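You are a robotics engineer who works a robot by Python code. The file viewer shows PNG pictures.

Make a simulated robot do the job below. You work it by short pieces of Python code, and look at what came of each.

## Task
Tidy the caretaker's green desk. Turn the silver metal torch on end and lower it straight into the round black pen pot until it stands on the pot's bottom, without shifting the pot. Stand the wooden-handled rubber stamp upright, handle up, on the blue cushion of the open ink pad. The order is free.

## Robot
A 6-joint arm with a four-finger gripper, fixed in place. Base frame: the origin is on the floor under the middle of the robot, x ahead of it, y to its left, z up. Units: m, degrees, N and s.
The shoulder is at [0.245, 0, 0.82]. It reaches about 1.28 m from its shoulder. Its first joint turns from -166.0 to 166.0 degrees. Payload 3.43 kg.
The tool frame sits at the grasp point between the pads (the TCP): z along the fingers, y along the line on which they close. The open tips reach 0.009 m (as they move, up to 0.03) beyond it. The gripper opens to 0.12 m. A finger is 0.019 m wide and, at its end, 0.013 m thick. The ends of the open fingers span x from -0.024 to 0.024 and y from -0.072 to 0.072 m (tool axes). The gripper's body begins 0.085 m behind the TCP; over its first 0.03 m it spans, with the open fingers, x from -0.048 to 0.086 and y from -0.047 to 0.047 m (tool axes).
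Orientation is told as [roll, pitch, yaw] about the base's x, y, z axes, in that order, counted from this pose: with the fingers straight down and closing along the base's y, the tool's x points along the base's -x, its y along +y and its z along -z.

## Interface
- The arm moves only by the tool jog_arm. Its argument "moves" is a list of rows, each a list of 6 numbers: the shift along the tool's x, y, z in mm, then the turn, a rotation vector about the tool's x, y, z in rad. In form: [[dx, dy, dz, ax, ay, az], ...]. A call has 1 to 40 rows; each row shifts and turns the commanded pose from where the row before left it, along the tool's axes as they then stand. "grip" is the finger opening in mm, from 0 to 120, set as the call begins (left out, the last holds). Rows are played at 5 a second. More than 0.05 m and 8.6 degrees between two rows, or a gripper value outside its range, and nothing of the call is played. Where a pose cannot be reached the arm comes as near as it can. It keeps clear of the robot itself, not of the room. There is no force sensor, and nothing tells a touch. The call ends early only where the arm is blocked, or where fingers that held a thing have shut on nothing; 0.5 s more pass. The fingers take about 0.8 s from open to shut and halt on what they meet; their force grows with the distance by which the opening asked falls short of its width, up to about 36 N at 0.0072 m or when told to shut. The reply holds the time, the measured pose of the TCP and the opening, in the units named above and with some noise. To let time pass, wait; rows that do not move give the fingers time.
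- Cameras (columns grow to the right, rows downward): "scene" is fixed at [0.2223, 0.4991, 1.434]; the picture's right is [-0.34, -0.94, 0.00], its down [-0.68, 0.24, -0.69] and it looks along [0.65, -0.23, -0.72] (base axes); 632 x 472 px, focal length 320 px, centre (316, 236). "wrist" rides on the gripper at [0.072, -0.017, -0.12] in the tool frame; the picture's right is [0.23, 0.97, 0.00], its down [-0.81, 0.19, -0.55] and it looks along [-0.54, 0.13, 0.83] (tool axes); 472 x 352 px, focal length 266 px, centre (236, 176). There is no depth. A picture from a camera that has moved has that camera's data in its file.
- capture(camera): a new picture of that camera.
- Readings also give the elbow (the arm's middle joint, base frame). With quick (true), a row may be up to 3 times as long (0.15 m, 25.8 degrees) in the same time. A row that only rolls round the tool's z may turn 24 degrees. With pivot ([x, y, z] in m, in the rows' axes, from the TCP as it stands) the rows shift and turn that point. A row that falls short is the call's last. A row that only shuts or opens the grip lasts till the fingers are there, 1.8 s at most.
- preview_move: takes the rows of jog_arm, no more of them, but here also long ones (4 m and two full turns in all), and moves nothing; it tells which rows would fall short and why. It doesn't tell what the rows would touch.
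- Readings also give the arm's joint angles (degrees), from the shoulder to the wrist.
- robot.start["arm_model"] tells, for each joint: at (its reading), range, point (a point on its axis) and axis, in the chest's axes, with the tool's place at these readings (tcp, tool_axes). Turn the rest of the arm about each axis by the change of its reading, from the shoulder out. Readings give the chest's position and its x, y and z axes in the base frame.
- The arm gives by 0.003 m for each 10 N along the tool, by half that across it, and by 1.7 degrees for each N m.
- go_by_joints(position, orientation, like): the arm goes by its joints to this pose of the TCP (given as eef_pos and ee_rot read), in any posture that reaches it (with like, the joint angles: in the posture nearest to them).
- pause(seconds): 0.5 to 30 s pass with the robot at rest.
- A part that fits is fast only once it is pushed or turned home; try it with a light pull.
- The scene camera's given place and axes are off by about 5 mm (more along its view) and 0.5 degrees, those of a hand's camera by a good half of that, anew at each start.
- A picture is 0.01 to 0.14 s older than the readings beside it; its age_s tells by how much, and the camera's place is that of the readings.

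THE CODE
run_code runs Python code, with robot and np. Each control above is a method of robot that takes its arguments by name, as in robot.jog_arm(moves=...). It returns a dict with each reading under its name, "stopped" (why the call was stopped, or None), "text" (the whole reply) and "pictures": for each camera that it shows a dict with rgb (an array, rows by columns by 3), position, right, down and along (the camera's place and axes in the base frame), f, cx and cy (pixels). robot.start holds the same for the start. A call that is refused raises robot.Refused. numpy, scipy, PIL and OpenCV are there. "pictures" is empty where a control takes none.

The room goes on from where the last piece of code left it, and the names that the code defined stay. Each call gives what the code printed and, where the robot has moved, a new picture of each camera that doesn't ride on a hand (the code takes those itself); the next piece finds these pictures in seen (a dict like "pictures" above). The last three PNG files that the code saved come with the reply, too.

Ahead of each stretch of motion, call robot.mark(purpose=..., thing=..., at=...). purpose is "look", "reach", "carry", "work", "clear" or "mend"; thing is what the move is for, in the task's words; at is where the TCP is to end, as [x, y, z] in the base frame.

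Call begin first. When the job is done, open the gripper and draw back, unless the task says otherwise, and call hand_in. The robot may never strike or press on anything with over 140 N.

Request:
begin()

```text
The code runs in /workdir/runs/start0.
time_s: 0.0
eef_pos: [0.545, -0.0936, 1.1234]
ee_rot: [-0.1, 0.1, -0.1]
gripper_width: 0.1195
joint angles: [18.1, -27.5, 0.0, 75.2, 0.1, 89.3, -18.1]
elbow: [0.026, 0.0701, 1.2616]
chest position: [0.2551, 0.0001, 0.8167]
chest axes: [[0.9999, 0.0, -0.0132], [0.0, 1.0, 0.0], [0.0132, 0.0, 0.9999]]
at 0 s; pictures: scene
```

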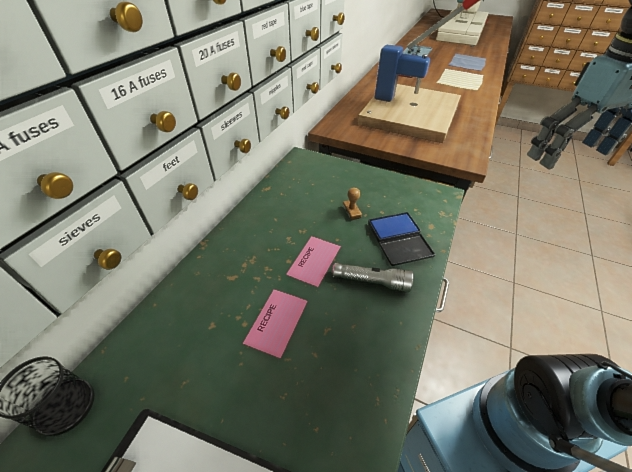

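```python
import cv2, json
from PIL import Image
s=robot.start
for k,v in s.items():
    if k!='pictures': print(k, v)
for k,p in s['pictures'].items():
    print(k,{a:b for a,b in p.items() if a!='rgb'})
w=robot.capture(camera='wrist')
print(w['text'])
p=w['pictures']['wrist'];print({a:b for a,b in p.items() if a!='rgb'})
Image.fromarray(p['rgb']).resize((944,704),Image.BICUBIC).save('w0.png')
sc=robot.capture(camera='scene')['pictures']['scene']
Image.fromarray(sc['rgb']).resize((1580,1180),Image.BICUBIC).save('s0.png')
```

```text
stopped None
text time_s: 0.0
eef_pos: [0.545, -0.0936, 1.1234]
ee_rot: [-0.1, 0.1, -0.1]
gripper_width: 0.1195
joint angles: [18.1, -27.5, 0.0, 75.2, 0.1, 89.3, -18.1]
elbow: [0.026, 0.0701, 1.2616]
chest position: [0.2551, 0.0001, 0.8167]
chest axes: [[0.9999, 0.0, -0.0132], [0.0, 1.0, 0.0], [0.0132, 0.0, 0.9999]]
time_s 0.0
eef_pos [0.545, -0.0936, 1.1234]
ee_rot [-0.1, 0.1, -0.1]
gripper_width 0.1195
joint angles [18.1, -27.5, 0.0, 75.2, 0.1, 89.3, -18.1]
elbow [0.026, 0.0701, 1.2616]
chest position [0.2551, 0.0001, 0.8167]
chest axes [[0.9999, 0.0, -0.0132], [0.0, 1.0, 0.0], [0.0132, 0.0, 0.9999]]
arm_model {'at': [18.13, -27.5, 0.0, 75.25, 0.12, 89.29, -18.09], 'range': [[-164.0, 164.0], [-52.0, 84.0], [0.0, 0.0], [28.0, 167.0], [-164.0, 164.0], [-115.0, 115.0], [-172.0, 172.0]], 'point': [[-0.0087, 0.0, -0.1566], [-0.0109, 0.0, 0.0034], [-0.0782, 0.0215, 0.1351], [-0.2353, 0.0716, 0.4424], [0.1692, -0.0614, 0.5602], [0.2642, -0.0925, 0.5615], [0.2659, -0.0926, 0.4965]], 'axis': [[0.0132, 0.0, -0.9999], [0.0, 0.0, 0.0], [0.0, 0.0, 0.0], [0.0, 0.0, 0.0], [0.9503, -0.3112, 0.0126], [0.3111, 0.9504, 0.0062], [0.0256, -0.0019, -0.9997]], 'slides': [False, False, False, False, False, False, False], 'tcp': [0.2704, -0.0929, 0.3186], 'tool_axes':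 [[-0.9997, 0.0007, -0.0256], [0.0007, 1.0, -0.0019], [0.0256, -0.0019, -0.9997]]}
scene {'position': array([0.2223, 0.4991, 1.434 ]), 'right': array([-0.3362, -0.9418,  0.    ]), 'down': array([-0.6779,  0.242 , -0.6941]), 'along': array([ 0.6537, -0.2334, -0.7198]), 'f': 319.8, 'cx': 316.0, 'cy': 236.0, 'age_s': 0.046}
wrist {'position': array([ 0.4738, -0.1099,  1.2426]), 'right': array([-2.288e-01,  9.735e-01,  1.000e-04]), 'down': array([0.8114, 0.1906, 0.5525]), 'along': array([ 0.5379,  0.1264, -0.8335]), 'f': 266.4, 'cx': 236.0, 'cy': 176.0, 'age_s': 0.041}
taken
{'position': array([ 0.4738, -0.1099,  1.2426]), 'right': array([-2.288e-01,  9.735e-01,  1.000e-04]), 'down': array([0.8114, 0.1906, 0.5525]), 'along': array([ 0.5379,  0.1264, -0.8335]), 'f': 266.4, 'cx': 236.0, 'cy': 176.0, 'age_s': 0.041}
at 0 s; pictures: w0.png, s0.png
```

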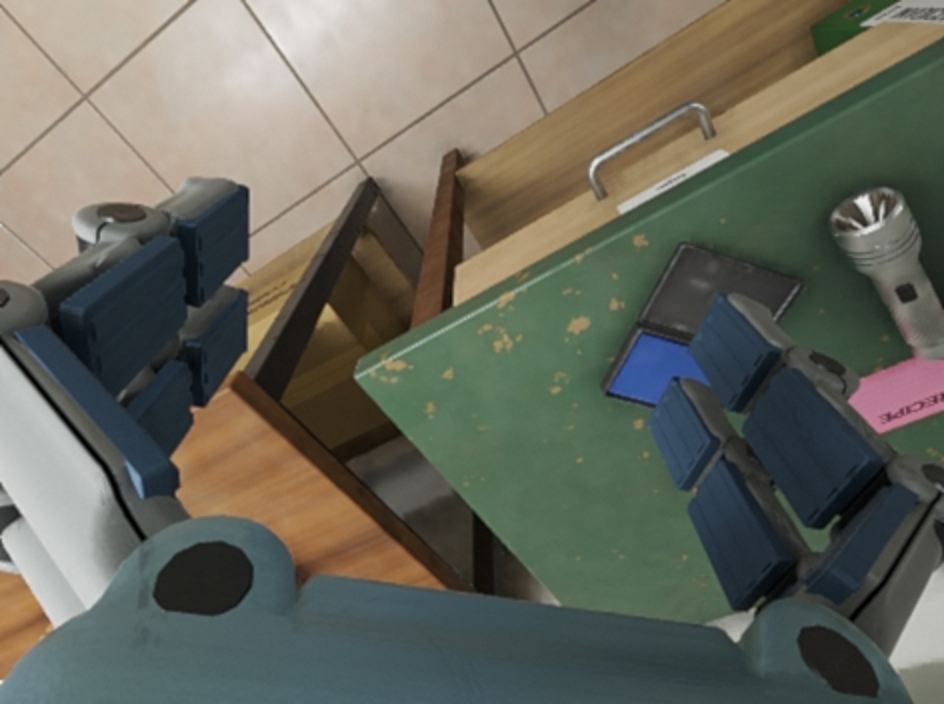

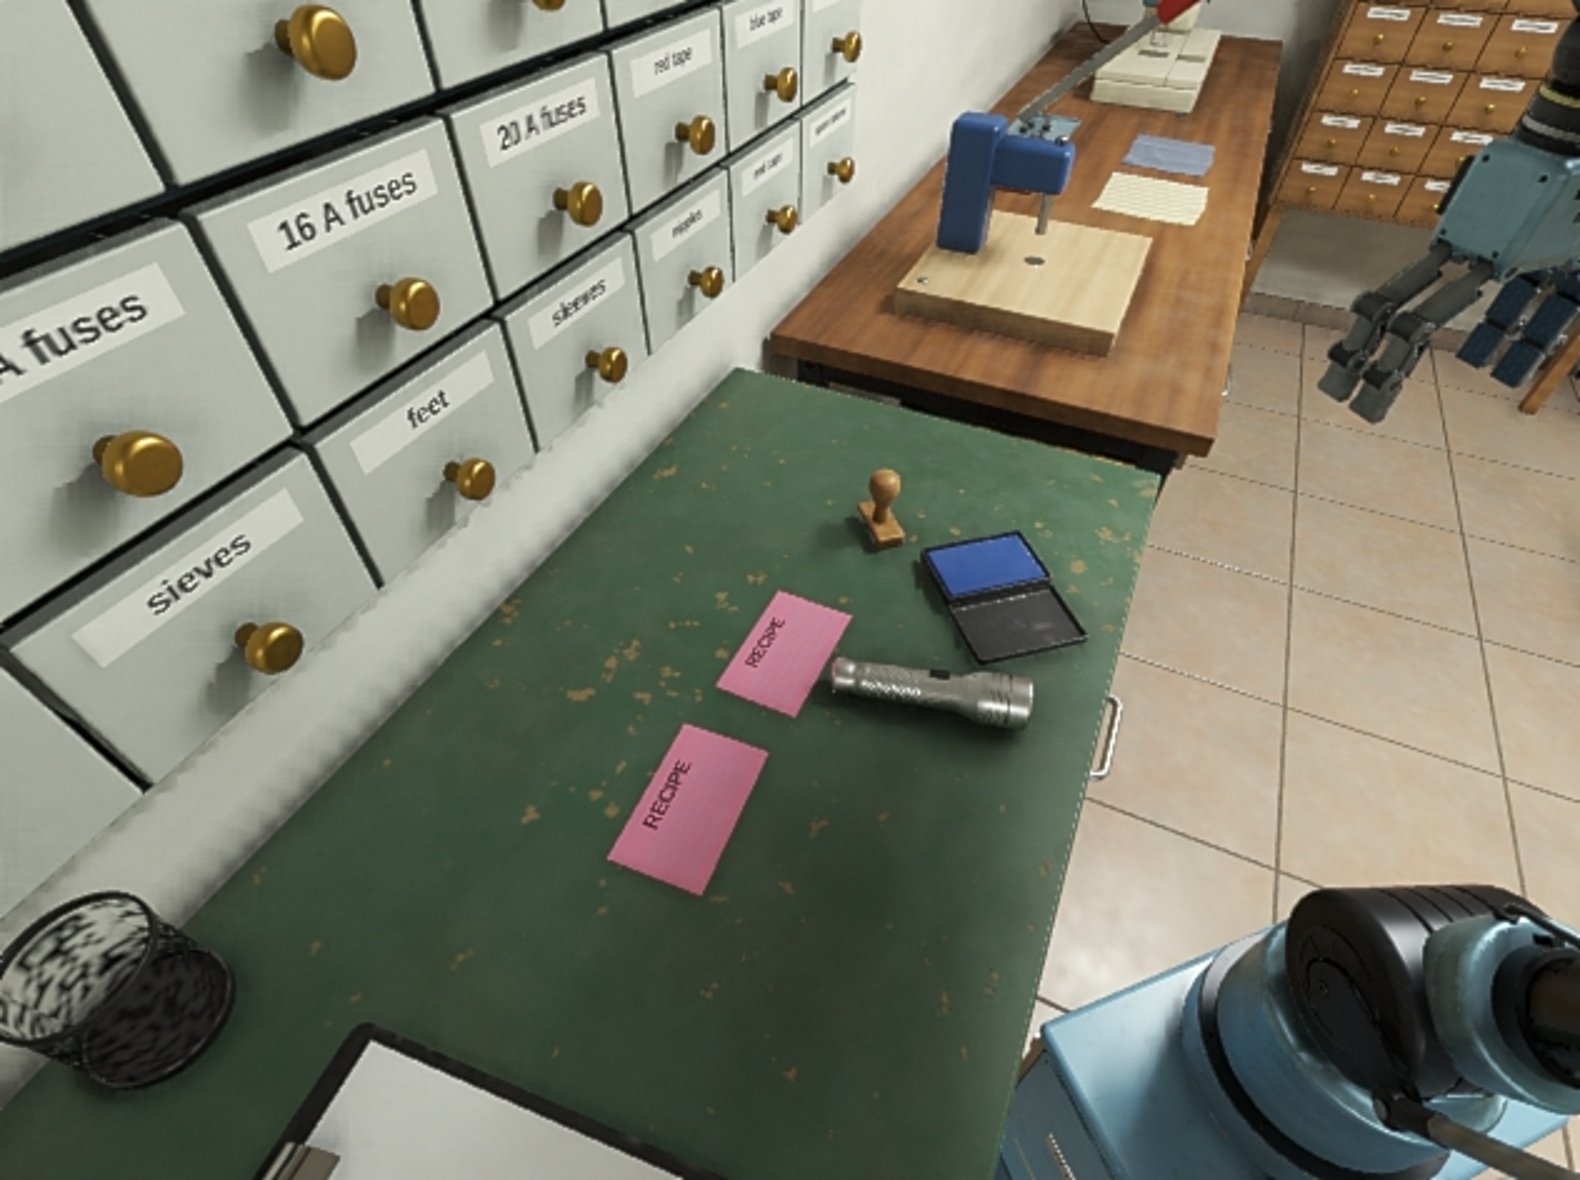

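```python
from scipy.spatial.transform import Rotation as Rot
def ray(p,u,v):
    d=p['along']+p['right']*(u-p['cx'])/p['f']+p['down']*(v-p['cy'])/p['f']
    return np.array(p['position']),d/np.linalg.norm(d)
def onz(p,u,v,z):
    o,d=ray(p,u,v);return o+d*(z-o[2])/d[2]
def tri(*obs):
    A=np.zeros((3,3));b=np.zeros(3);rs=[]
    for p,u,v in obs:
        o,d=ray(p,u,v);M=np.eye(3)-np.outer(d,d);A+=M;b+=M@o;rs.append((o,M))
    x=np.linalg.solve(A,b)
    return x,[round(float(np.linalg.norm(M@(x-o))),4) for o,M in rs]
def proj(p,X):
    d=np.array(X)-p['position'];z=d@p['along']
    return np.stack([p['cx']+p['f']*(d@p['right'])/z,p['cy']+p['f']*(d@p['down'])/z],-1)
def crop(p,u0,v0,u1,v1,k,name,grid=10,gain=1):
    im=p['rgb'][v0:v1,u0:u1]
    if gain!=1: im=(255*(im/255.)**(1/gain)).astype(np.uint8)
    im=cv2.resize(im,None,fx=k,fy=k,interpolation=cv2.INTER_CUBIC)
    im=im.copy()
    for u in range((u0//grid+1)*grid,u1,grid):
        x=int((u-u0)*k);cv2.line(im,(x,0),(x,8),(255,255,0),1);cv2.putText(im,str(u),(x-12,20),0,0.38,(255,255,0),1)
    for v in range((v0//grid+1)*grid,v1,grid):
        y=int((v-v0)*k);cv2.line(im,(0,y),(8,y),(255,255,0),1);cv2.putText(im,str(v),(10,y+4),0,0.38,(255,255,0),1)
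    Image.fromarray(im).save(name);return im
def avg(cam,n=6):
    ps=[robot.capture(camera=cam)['pictures'][cam] for i in range(n)]
    q=dict(ps[-1]);q['rgb']=np.mean([a['rgb'] for a in ps],0).round().astype(np.uint8)
    for k in ['position','right','down','along']: q[k]=np.mean([a[k] for a in ps],0)
    return q
S0=avg('scene');W0=avg('wrist')
for a,b in [((1160,475),(357,374)),((1085,637),(682,244)),((980,662),(803,284)),((1020,532),(604,390)),((1078,567),(579,324))]:
    print(tri((S0,a[0]/2.5,a[1]/2.5),(W0,b[0]/2,b[1]/2)))
crop(S0,320,175,450,305,8,'a.png');crop(S0,0,340,120,450,8,'b.png',gain=1.6);crop(W0,290,80,472,230,6,'c.png')
```

```text
(array([ 0.76508219, -0.14494053,  0.86585581]), [0.0022, 0.0022])
(array([0.58650955, 0.07721514, 0.86771793]), [0.0004, 0.0004])
(array([0.59462372, 0.18348548, 0.86698463]), [0.0006, 0.0006])
(array([0.72362905, 0.066014  , 0.87772349]), [0.0018, 0.0018])
(array([0.67144232, 0.02713578, 0.86404235]), [0.0004, 0.0004])
at 0 s; pictures: a.png, b.png, c.png
```

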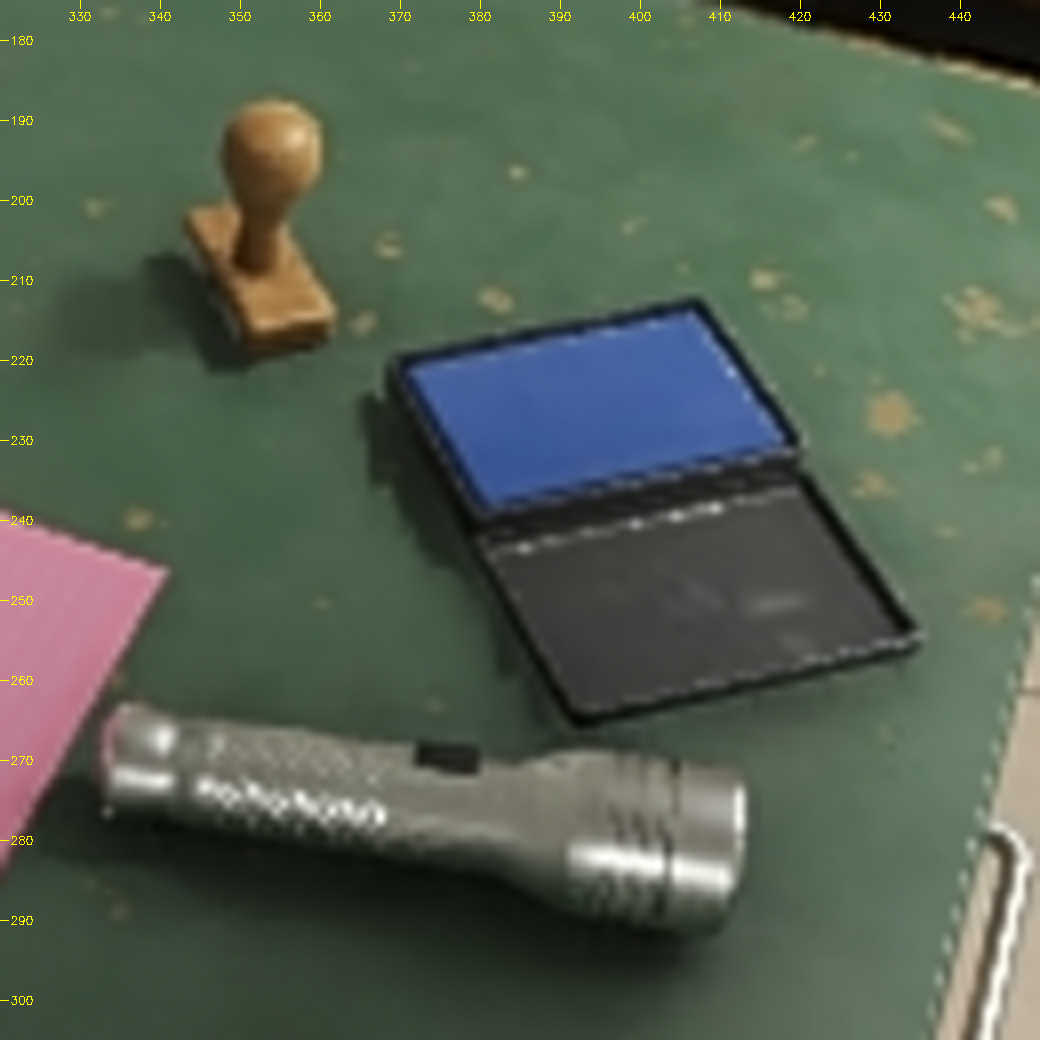

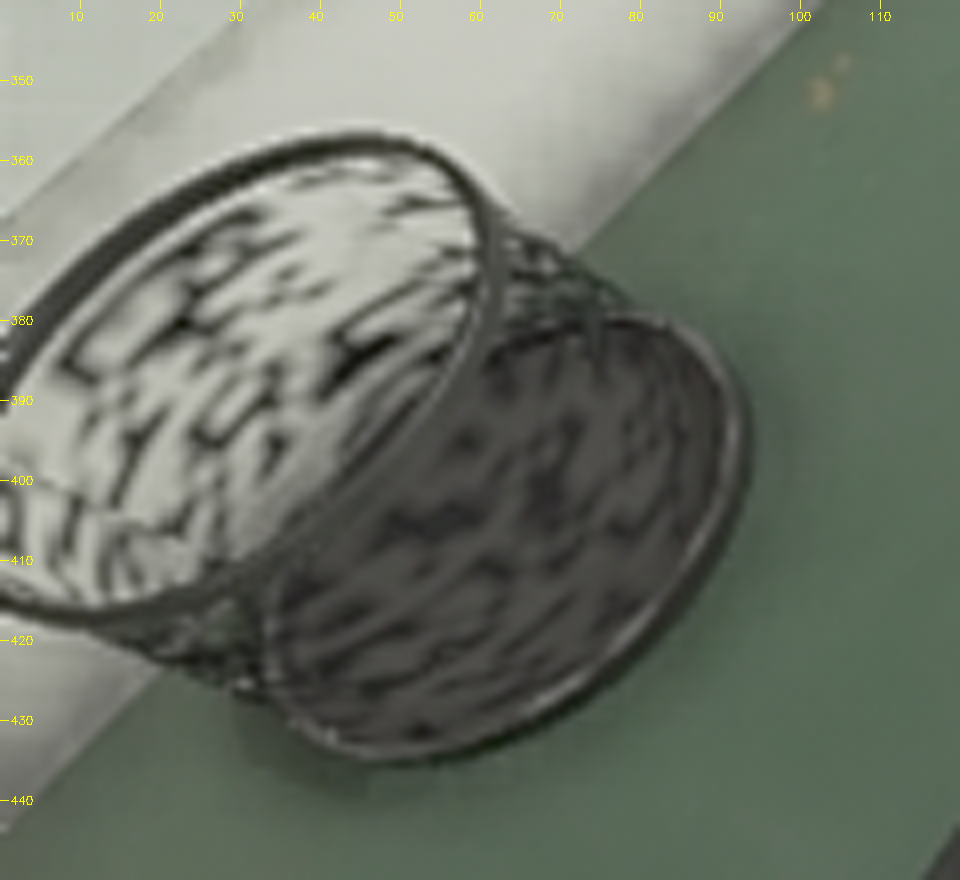

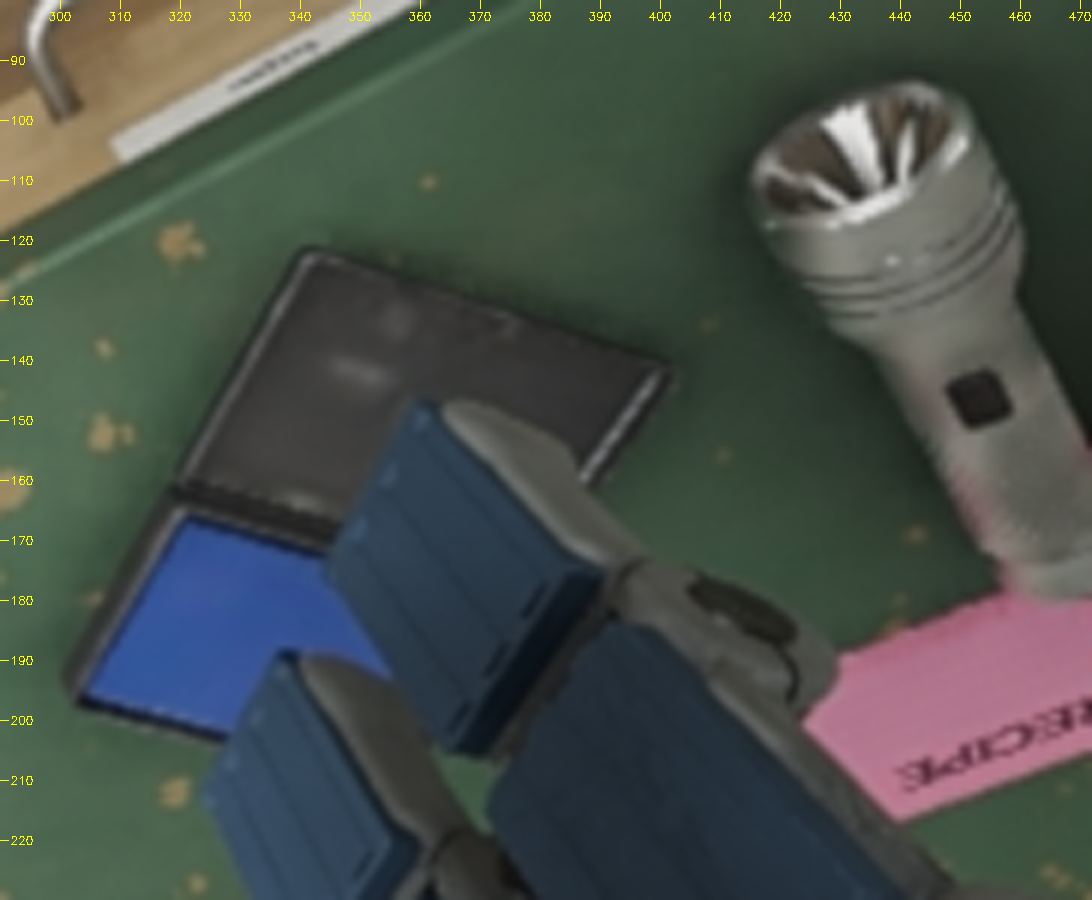

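```python
for a,b in [((443.3,251),(320,120.5)),((429,235.5),(308,152.3)),((438.3,241.3),(307.3,138)),((382,212.5),(319.2,212)),((376,269.7),(453.3,146.5)),((407,213.8),(303.7,196)),((418,229.8),(321,166))]:
    print(tri((S0,*a),(W0,*b)))
ZD=0.864
def topview(p,z,x0,x1,y0,y1,res,name,gain=1):
    xs=np.arange(x1,x0,-res);ys=np.arange(y1,y0,-res)
    X,Y=np.meshgrid(xs,ys,indexing='ij')
    uv=proj(p,np.stack([X,Y,np.full_like(X,z)],-1)).astype(np.float32)-0.5
    im=cv2.remap(p['rgb'],uv[...,0],uv[...,1],cv2.INTER_CUBIC)
    if gain!=1: im=(255*(im/255.)**(1/gain)).astype(np.uint8)
    st=0.1 if res>0.0007 else 0.02
    for x in np.arange(np.ceil(x0/st)*st,x1,st):
        r=int(round((x1-x)/res));cv2.line(im,(0,r),(12,r),(255,255,0),1);cv2.putText(im,'%.2f'%x,(14,r+4),0,0.4,(255,255,0),1)
        for y in np.arange(np.ceil(y0/st)*st,y1,st):
            c=int(round((y1-y)/res));cv2.drawMarker(im,(c,r),(255,255,0),0,5)
    for y in np.arange(np.ceil(y0/st)*st,y1,st):
        c=int(round((y1-y)/res));cv2.putText(im,'%.2f'%y,(c-14,14),0,0.4,(255,255,0),1)
    Image.fromarray(im).save(name)
topview(S0,ZD,0.1,1.3,-0.25,1.1,0.00115,'a.png')
from scipy.optimize import least_squares
bot=[(93.8,397),(92,407),(85,417),(76,426),(66,432),(52,435.5),(42,434),(35,428),(90,385),(83,380)]
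top=[(45,358),(55,361),(61,371),(60.5,380),(55,390),(45,400.5),(30,411.5),(20,415.5),(10,416.5),(2,414.5),(4,383),(15,371),(30,361.5)]
def fitc(p,pts,z):
    P=np.array([onz(p,u,v,z)[:2] for u,v in pts])
    r=least_squares(lambda q:np.linalg.norm(P-q[:2],axis=1)-q[2],[*P.mean(0),0.04]);return r.x.round(4),np.abs(r.fun).max().round(4)
print(fitc(S0,bot,ZD+0.002))
for h in [0.08,0.09,0.095,0.1,0.105,0.11]: print(h,fitc(S0,top,ZD+h))
print('torch',onz(S0,333.5,270,ZD+0.016),onz(S0,412,281.5,ZD+0.024))
print('stamp base',[onz(S0,u,v,ZD+0.016).round(4) for u,v in [(343,201.8),(351,216.5),(361.6,214.2)]])
for h in [.05,.06,.07]:print('knob',onz(S0,354.2,194,ZD+h))
print('pad',[onz(S0,u,v,ZD+0.012).round(4) for u,v in [(370.5,221),(407,213.8),(418,229.8),(380.7,238.5)]])
```

```text
(array([0.59202584, 0.04705618, 0.86427531]), [0.0001, 0.0001])
(array([0.64711397, 0.0498988 , 0.86413403]), [0.0001, 0.0001])
(array([0.62335276, 0.03936791, 0.86378432]), [0.0003, 0.0003])
(array([0.76298559, 0.11877329, 0.86279284]), [0.0007, 0.0007])
(array([0.57477585, 0.23822318, 0.89614424]), [0.0003, 0.0003])
(array([0.72377146, 0.06940649, 0.87695583]), [0.0003, 0.0003])
(array([0.66154478, 0.07481566, 0.87700014]), [0.0016, 0.0016])
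(array([0.5119, 0.8293, 0.0422]), np.float64(0.0015))
0.08 (array([0.5215, 0.8384, 0.0409]), np.float64(0.0008))
0.09 (array([0.5154, 0.8315, 0.04  ]), np.float64(0.0008))
0.095 (array([0.5123, 0.828 , 0.0396]), np.float64(0.0008))
0.1 (array([0.5093, 0.8246, 0.0392]), np.float64(0.0008))
0.105 (array([0.5062, 0.8211, 0.0388]), np.float64(0.0008))
0.11 (array([0.5032, 0.8176, 0.0384]), np.float64(0.0008))
torch [0.61548553 0.31814933 0.88      ] [0.52668422 0.17780119 0.888     ]
stamp base [array([0.8211, 0.2084, 0.88  ]), array([0.7606, 0.2119, 0.88  ]), array([0.7594, 0.1826, 0.88  ])]
knob [0.80345225 0.18669087 0.914     ]
knob [0.79227624 0.19269874 0.924     ]
knob [0.78110024 0.19870661 0.934     ]
pad [array([0.7324, 0.1701, 0.876 ]), array([0.725 , 0.0686, 0.876 ]), array([0.6644, 0.0737, 0.876 ]), array([0.6689, 0.1744, 0.876 ])]
at 0 s; pictures: a.png
```

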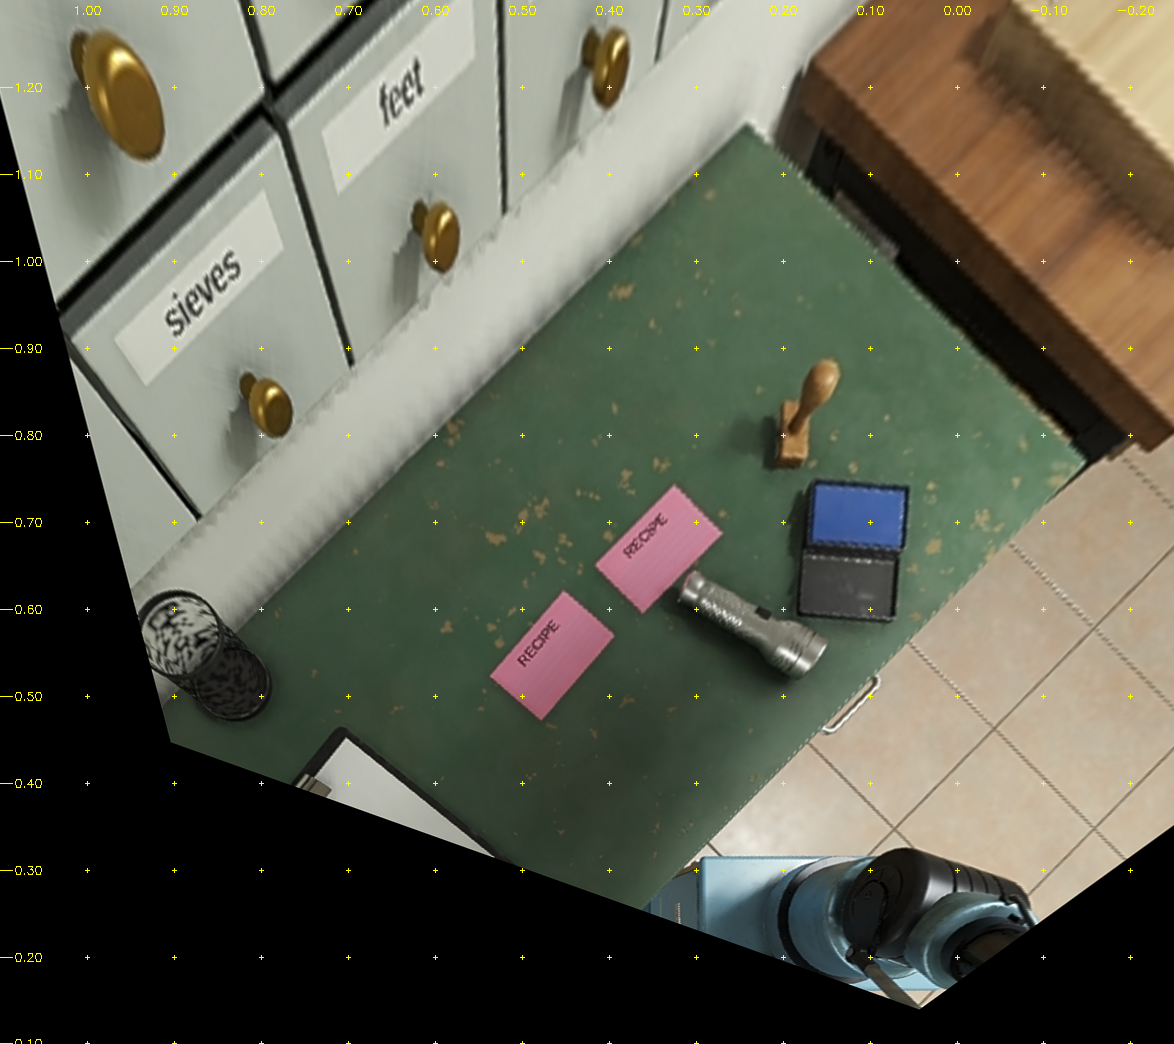

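```python
R0=np.diag([-1.,1,-1])
def RM(rpy): return Rot.from_euler('xyz',rpy,degrees=True).as_matrix()@R0
def RPY(R): return Rot.from_matrix(R@R0.T).as_euler('xyz',degrees=True)
Rs=RM(s['ee_rot']);Ps=np.array(s['eef_pos'])
def tool_on_y(p,u,v,y,P,R):
    o,d=ray(p,u,v);o=R.T@(o-P);d=R.T@d;return (o+d*(y-o[1])/d[1]).round(4)
for uv in [(360,146.5),(344.5,175),(365,204),(387,173),(337.5,189),(324,213),(342,244),(357,221)]:
    print(uv,tool_on_y(W0,*uv,0.06,Ps,Rs))
cmd={'P':Ps.copy(),'R':Rs.copy()}
def rows_from(poses,P=None,R=None):
    P=cmd['P'] if P is None else P;R=cmd['R'] if R is None else R;out=[]
    for p,r in poses:
        out.append([*(R.T@(p-P)*1000),*Rot.from_matrix(R.T@r).as_rotvec()]);P,R=p,r
    return [[float(x) for x in r] for r in out]
def bez(pts,t):
    pts=[np.array(p,float) for p in pts]
    while len(pts)>1: pts=[a*(1-t)+b*t for a,b in zip(pts[:-1],pts[1:])]
    return pts[0]
def path(pts,R1=None,step=0.035,rstep=7.0,P=None,R=None,rspan=(0,1),nmin=2):
    P=cmd['P'] if P is None else P;R=cmd['R'] if R is None else R
    R1=R if R1 is None else R1
    rv=Rot.from_matrix(R.T@R1).as_rotvec()
    for n in range(nmin,41):
        ts=np.arange(1,n+1)/n;ts=0.35*ts+0.65*(0.5-0.5*np.cos(np.pi*ts))
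        poses=[(bez([P]+list(pts),t),R@Rot.from_rotvec(rv*np.clip((t-rspan[0])/(rspan[1]-rspan[0]),0,1)).as_matrix()) for t in ts]
        rw=np.array(rows_from(poses,P,R))
        if np.linalg.norm(rw[:,:3],axis=1).max()<=step*1000 and np.degrees(np.linalg.norm(rw[:,3:],axis=1).max())<=rstep: break
    return poses
def go(poses,grip=None):
    kw={} if grip is None else {'grip':grip}
    r=robot.jog_arm(moves=rows_from(poses),**kw)
    print(r['text'],'| stopped',r['stopped'])
    if r['stopped'] is None: cmd['P'],cmd['R']=poses[-1][0].copy(),poses[-1][1].copy()
    else: cmd['P'],cmd['R']=np.array(r['eef_pos']),RM(r['ee_rot'])
    print('cmd',cmd['P'].round(4),RPY(cmd['R']).round(1))
    return r
pre=np.array([0.7895,0.194,1.0])
ps=path([[0.76,0.16,1.09],pre],RM([0,0,-35]),step=0.042)
print(len(ps),robot.preview_move(moves=rows_from(ps))['text'])
n=np.array([1,1,0])/2**.5;tt=np.array([-1,1,0])/2**.5
print('pot n,t',np.array([.512,.829,0])@n,np.array([.512,.829,0])@tt, 'edge',onz(S0,295,147.5,ZD)@n,onz(S0,73,370,ZD)@n)
for D in [0.92,0.96,1.0]:
  for uv in [(109,259),(189,191.5),(57,185),(165,121)]:
    o,d=ray(S0,*uv);X=o+d*(D-o@n)/(d@n);print(D,uv,round(X@tt,3),round(X[2],3))
crop(S0,230,0,400,200,6,'a.png')
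```

```text
(360, 146.5) [0.0246 0.06   0.003 ]
(344.5, 175) [0.0068 0.06   0.0028]
(365, 204) [ 0.008   0.06   -0.0235]
(387, 173) [ 0.0263  0.06   -0.0244]
(337.5, 189) [-0.0025  0.06    0.0021]
(324, 213) [-0.0211  0.06    0.0023]
(342, 244) [-0.0174  0.06   -0.0254]
(357, 221) [-0.0012  0.06   -0.0253]
15 every row is in reach
pot n,t 0.9482301935711601 0.2241528496361355 edge 0.9873436292220381 0.9921636701359073
0.92 (109, 259) 0.051 1.067
0.92 (189, 191.5) -0.125 1.069
0.92 (57, 185) 0.05 1.202
0.92 (165, 121) -0.128 1.203
0.96 (109, 259) 0.037 1.031
0.96 (189, 191.5) -0.157 1.033
0.96 (57, 185) 0.035 1.18
0.96 (165, 121) -0.159 1.181
1.0 (109, 259) 0.023 0.996
1.0 (189, 191.5) -0.188 0.997
1.0 (57, 185) 0.021 1.157
1.0 (165, 121) -0.191 1.158
at 0 s; pictures: scene, a.png
```

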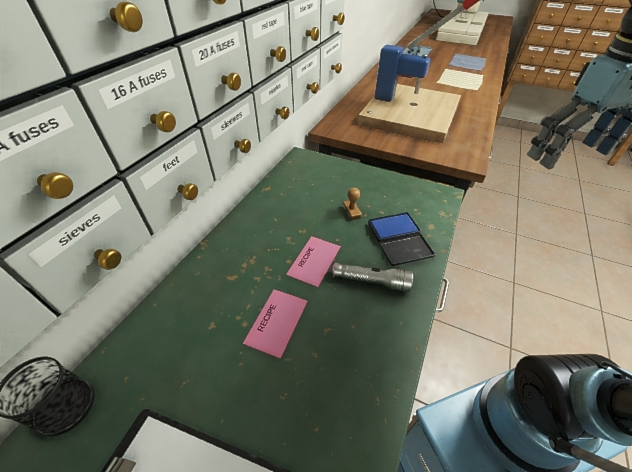

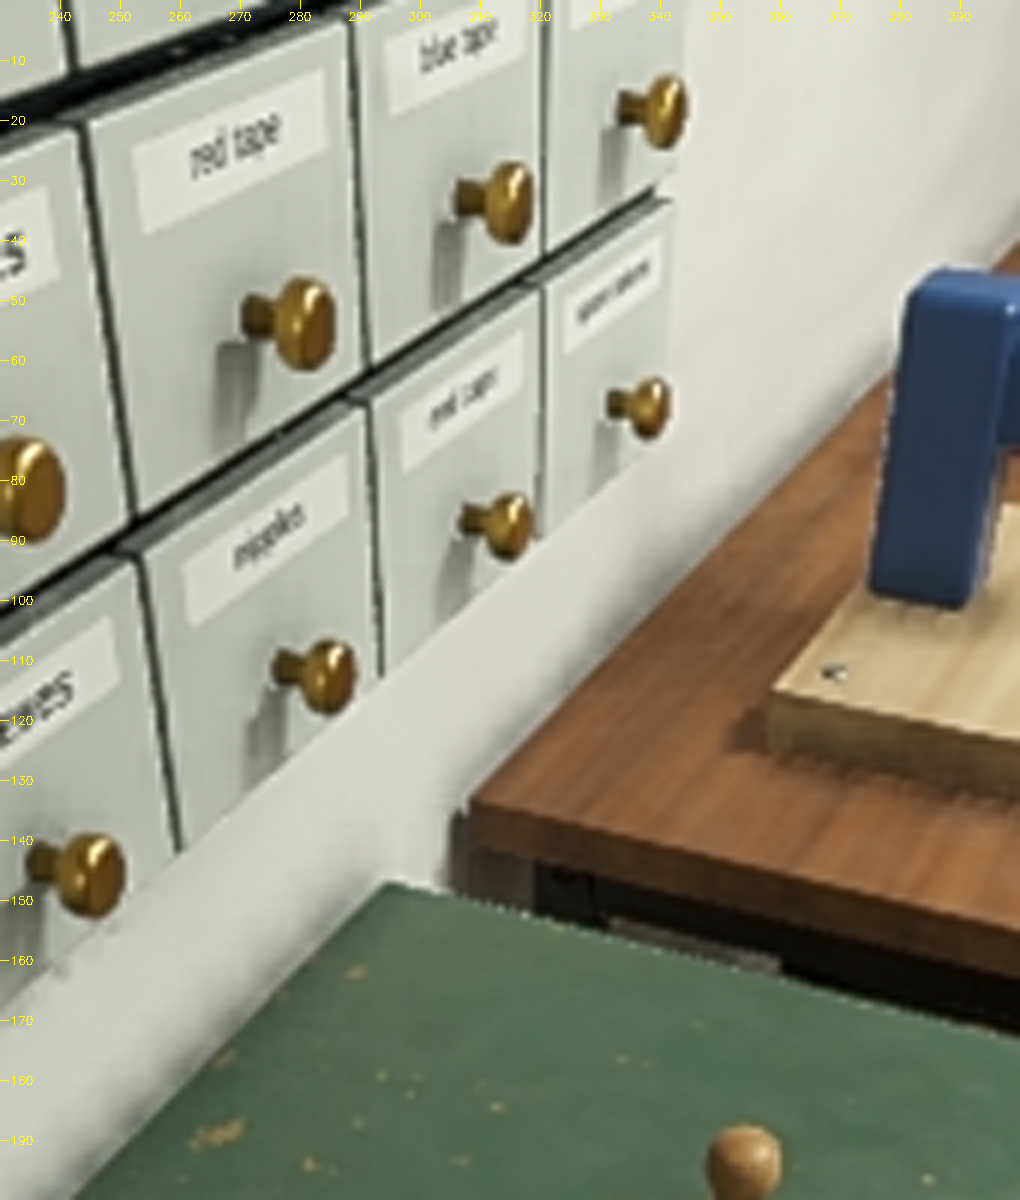

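```python
robot.mark(purpose='reach',thing='wooden-handled rubber stamp',at=[0.79,0.194,0.935])
r=go(ps,grip=70)
W1=avg('wrist');S1=avg('scene')
crop(W1,0,0,472,352,3,'a.png',grid=20)
crop(S1,280,20,460,240,5,'b.png')
```

```text
time_s: 4.2
eef_pos: [0.7884, 0.195, 1.0029]
ee_rot: [-0.1, 0.0, -35.1]
gripper_width: 0.07
joint angles: [-20.4, 2.8, 0.0, 98.0, -0.3, 89.3, 55.4]
elbow: [0.2689, 0.0044, 1.3159]
joints allow a turn about the tool's z of: [110.0, -220.0]
chest position: [0.255, 0.0001, 0.8166]
chest axes: [[0.9999, 0.0, -0.0134], [0.0, 1.0, 0.0], [0.0134, 0.0, 0.9999]] | stopped None
cmd [0.7895 0.194  1.    ] [  0.   0. -35.]
at 4 s; pictures: scene, a.png, b.png
```

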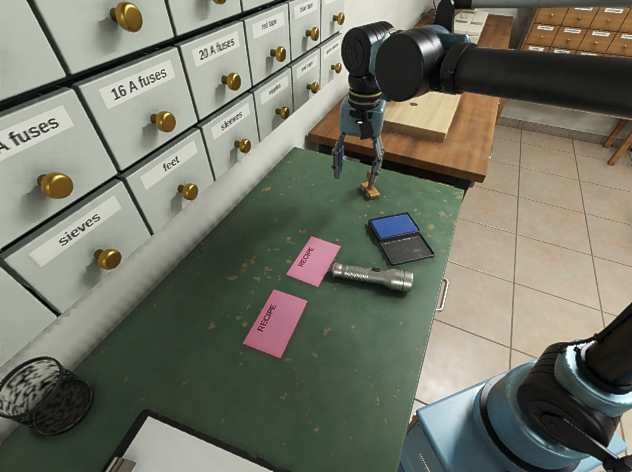

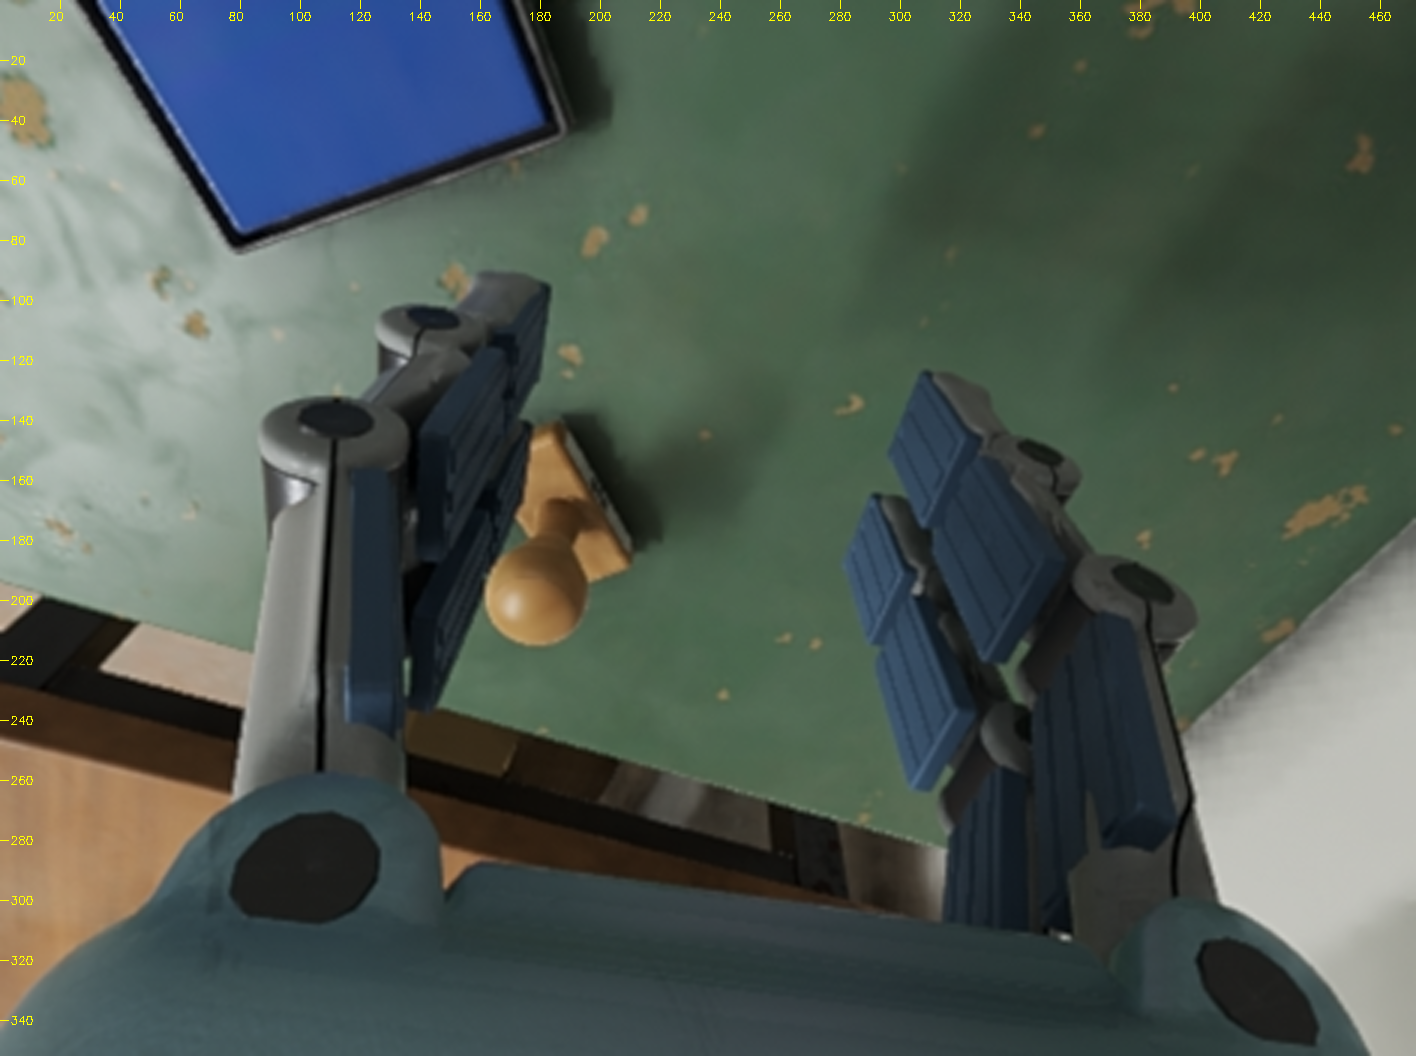

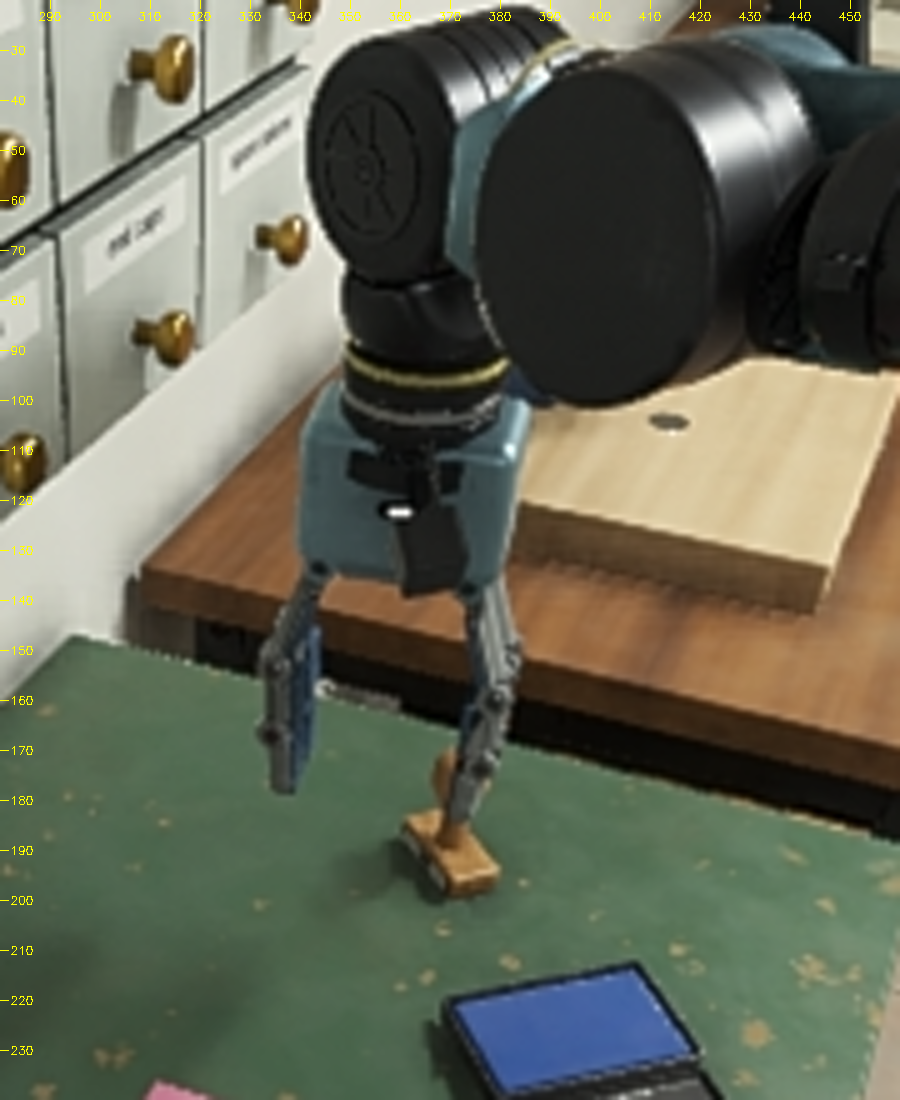

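```python
S1b=avg('scene');W1b=avg('wrist')
d=np.abs(S1b['rgb'].astype(int)-S0['rgb'].astype(int)).max(2)
Image.fromarray(np.clip(d*4,0,255).astype(np.uint8)).resize((1264,944)).save('c.png')
crop(W1b,140,120,240,230,9,'a.png');crop(S1b,345,160,395,210,18,'b.png',grid=5)
print(tri((S1b,370,188),(W1b,188,172)))
print(onz(W1b,178.7,197.7,0.925))
print([onz(W1b,u,v,ZD+0.016).round(4) for u,v in [(186,141),(210.5,188)]])
print([onz(S1b,u,v,ZD+0.016).round(4) for u,v in [(369.3,196.5),(360.3,183.5),(379.7,194.3)]])
print([onz(W1b,u,v,ZD+0.013).round(4) for u,v in [(81,78),(182,41)]])
print(tri((S0,407,213.8),(W1,81,78),(W0,303.7,196)),tri((S0,370.5,221),(W1,182,41)))
for a,b in [((368.5,205.8),(190,118.5)),((332,200.7),(283.5,134.5)),((365.5,215.3),(198,80.5)),((415.5,210),(65.5,108)),((431.2,226.7),(8,37))]:
    print(tri((S0,*a),(W1,*b)))
```

```text
(array([0.83824848, 0.12120262, 0.89128604]), [0.0001, 0.0001])
[0.84306482 0.11465595 0.925     ]
[array([0.8105, 0.1316, 0.88  ]), array([0.8726, 0.1299, 0.88  ])]
[array([0.8177, 0.1319, 0.88  ]), array([0.8792, 0.1301, 0.88  ]), array([0.8166, 0.1007, 0.88  ])]
[array([0.7222, 0.073 , 0.877 ]), array([0.7294, 0.17  , 0.877 ])]
(array([0.72328657, 0.07042744, 0.87636308]), [0.0014, 0.0022, 0.001]) (array([0.72954456, 0.17108996, 0.87890939]), [0.0007, 0.0007])
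(array([0.79441671, 0.14344035, 0.86885555]), [0.0008, 0.0008])
(array([0.84896888, 0.22615978, 0.86562173]), [0.0024, 0.0024])
(array([0.76476217, 0.16656464, 0.86668487]), [0.0006, 0.0006])
(array([0.7397644 , 0.03196182, 0.86555448]), [0.0006, 0.0006])
(array([0.67138692, 0.02868604, 0.86456391]), [0.0011, 0.0011])
at 4 s; pictures: c.png, a.png, b.png
```

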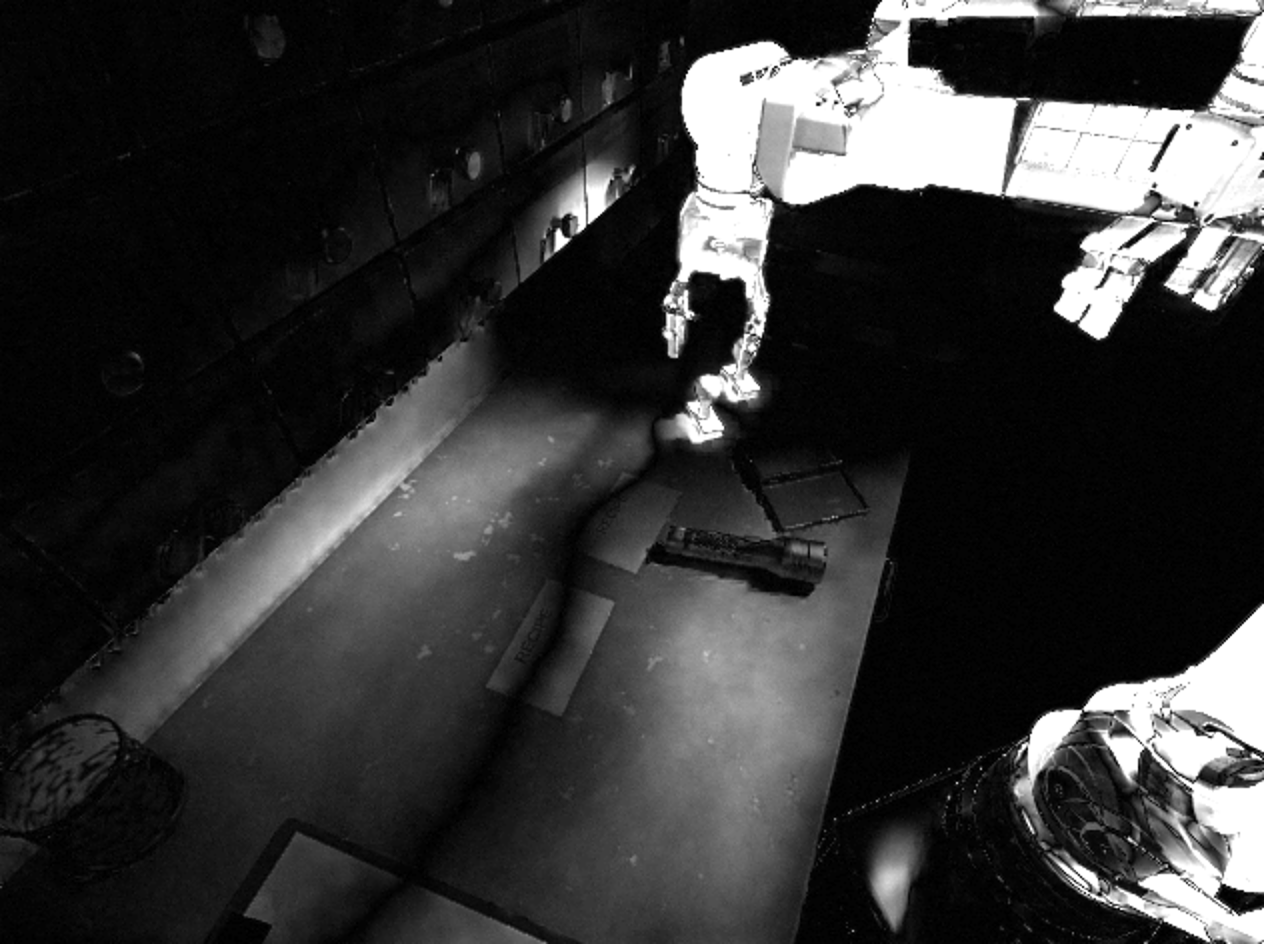

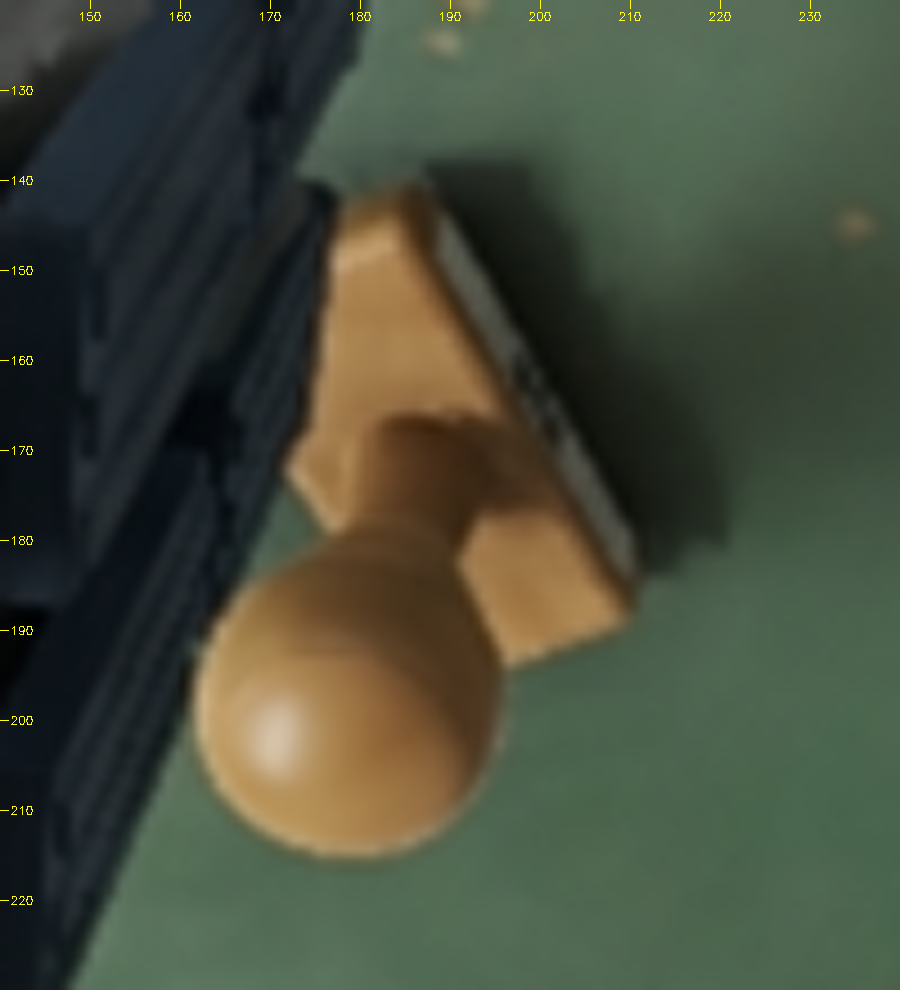

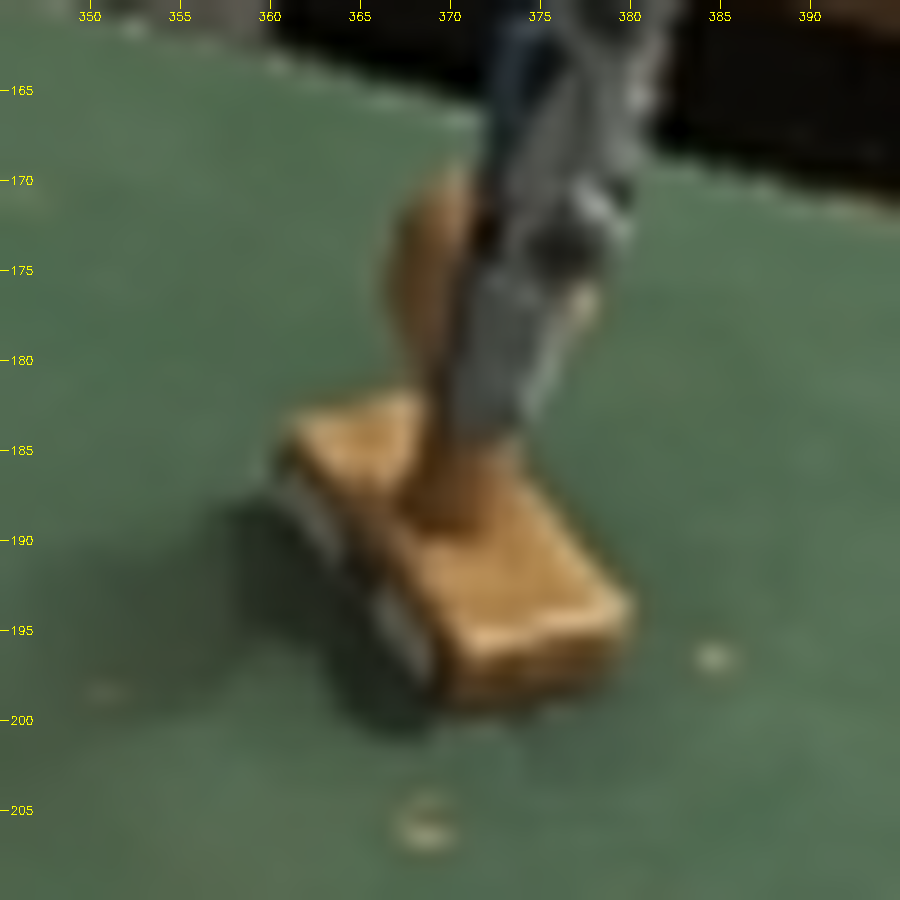

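```python
def blob(p,u,v,r=4):
    im=p['rgb'].astype(float);u0,v0=int(round(u)),int(round(v))
    sub=im[max(v0-r,0):v0+r,max(u0-r,0):u0+r];f=sub[...,0]-0.55*sub[...,1]
    f=f-np.percentile(f,40);f=np.clip(f-0.3*f.max(),0,None)
    vv,uu=np.mgrid[max(v0-r,0):v0+r,max(u0-r,0):u0+r]
    return (float((f*(uu+.5)).sum()/f.sum()),float((f*(vv+.5)).sum()/f.sum()))
S0['kind']='s';S1['kind']='s';S1b['kind']='s';W0['kind']='w';W1['kind']='w';W1b['kind']='w'
def B(p,u,v,r=4): return (p,*blob(p,u,v,r))
deskpts=[[B(S0,443.3,251),B(W0,320,120.5,6)],[B(S0,429,235.5),B(W0,308,152.3,6)],[B(S0,438.3,241.3,3),B(W0,307.3,138)],
 [B(S0,382,212.5),B(W0,319.2,212,4),B(W1,152,93,6)],[B(S0,368.5,205.8,3),B(W1,190,118.5,7)],[B(S0,332,200.7,3),B(W1,283.5,134.5,7)],[B(S1,365.5,215.3,3),B(W1,198,80.5,7)],
 [B(S0,415.5,210,3),B(W1,65.5,108,7)],[B(S0,431.2,226.7,5),B(W0,289.5,162,8)],[B(S1,360,217.2,2),B(W1,213,71.5,6)]]
topview(S1,ZD,0.62,1.17,0.0,0.55,0.00055,'a.png');topview(W1,ZD,0.62,1.17,0.0,0.55,0.00055,'b.png')
for uv,y in [((308,124),.035),((296,150),.035),((292,165),.035),((281,188),.035),((309.5,176),.035),((183.5,95),-.035),((180,126),-.035),((177,142),-.035)]:
    print(uv,tool_on_y(W1,*uv,y,np.array(r['eef_pos']),RM(r['ee_rot'])))
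```

```text
(308, 124) [0.0248 0.035  0.0218]
(296, 150) [0.0067 0.035  0.0239]
(292, 165) [-0.002   0.035   0.0205]
(281, 188) [-0.0218  0.035   0.0231]
(309.5, 176) [ 0.0089  0.035  -0.0076]
(183.5, 95) [ 0.0248 -0.035   0.0224]
(180, 126) [ 0.006  -0.035   0.0244]
(177, 142) [-0.0022 -0.035   0.0199]
at 4 s; pictures: a.png, b.png
```

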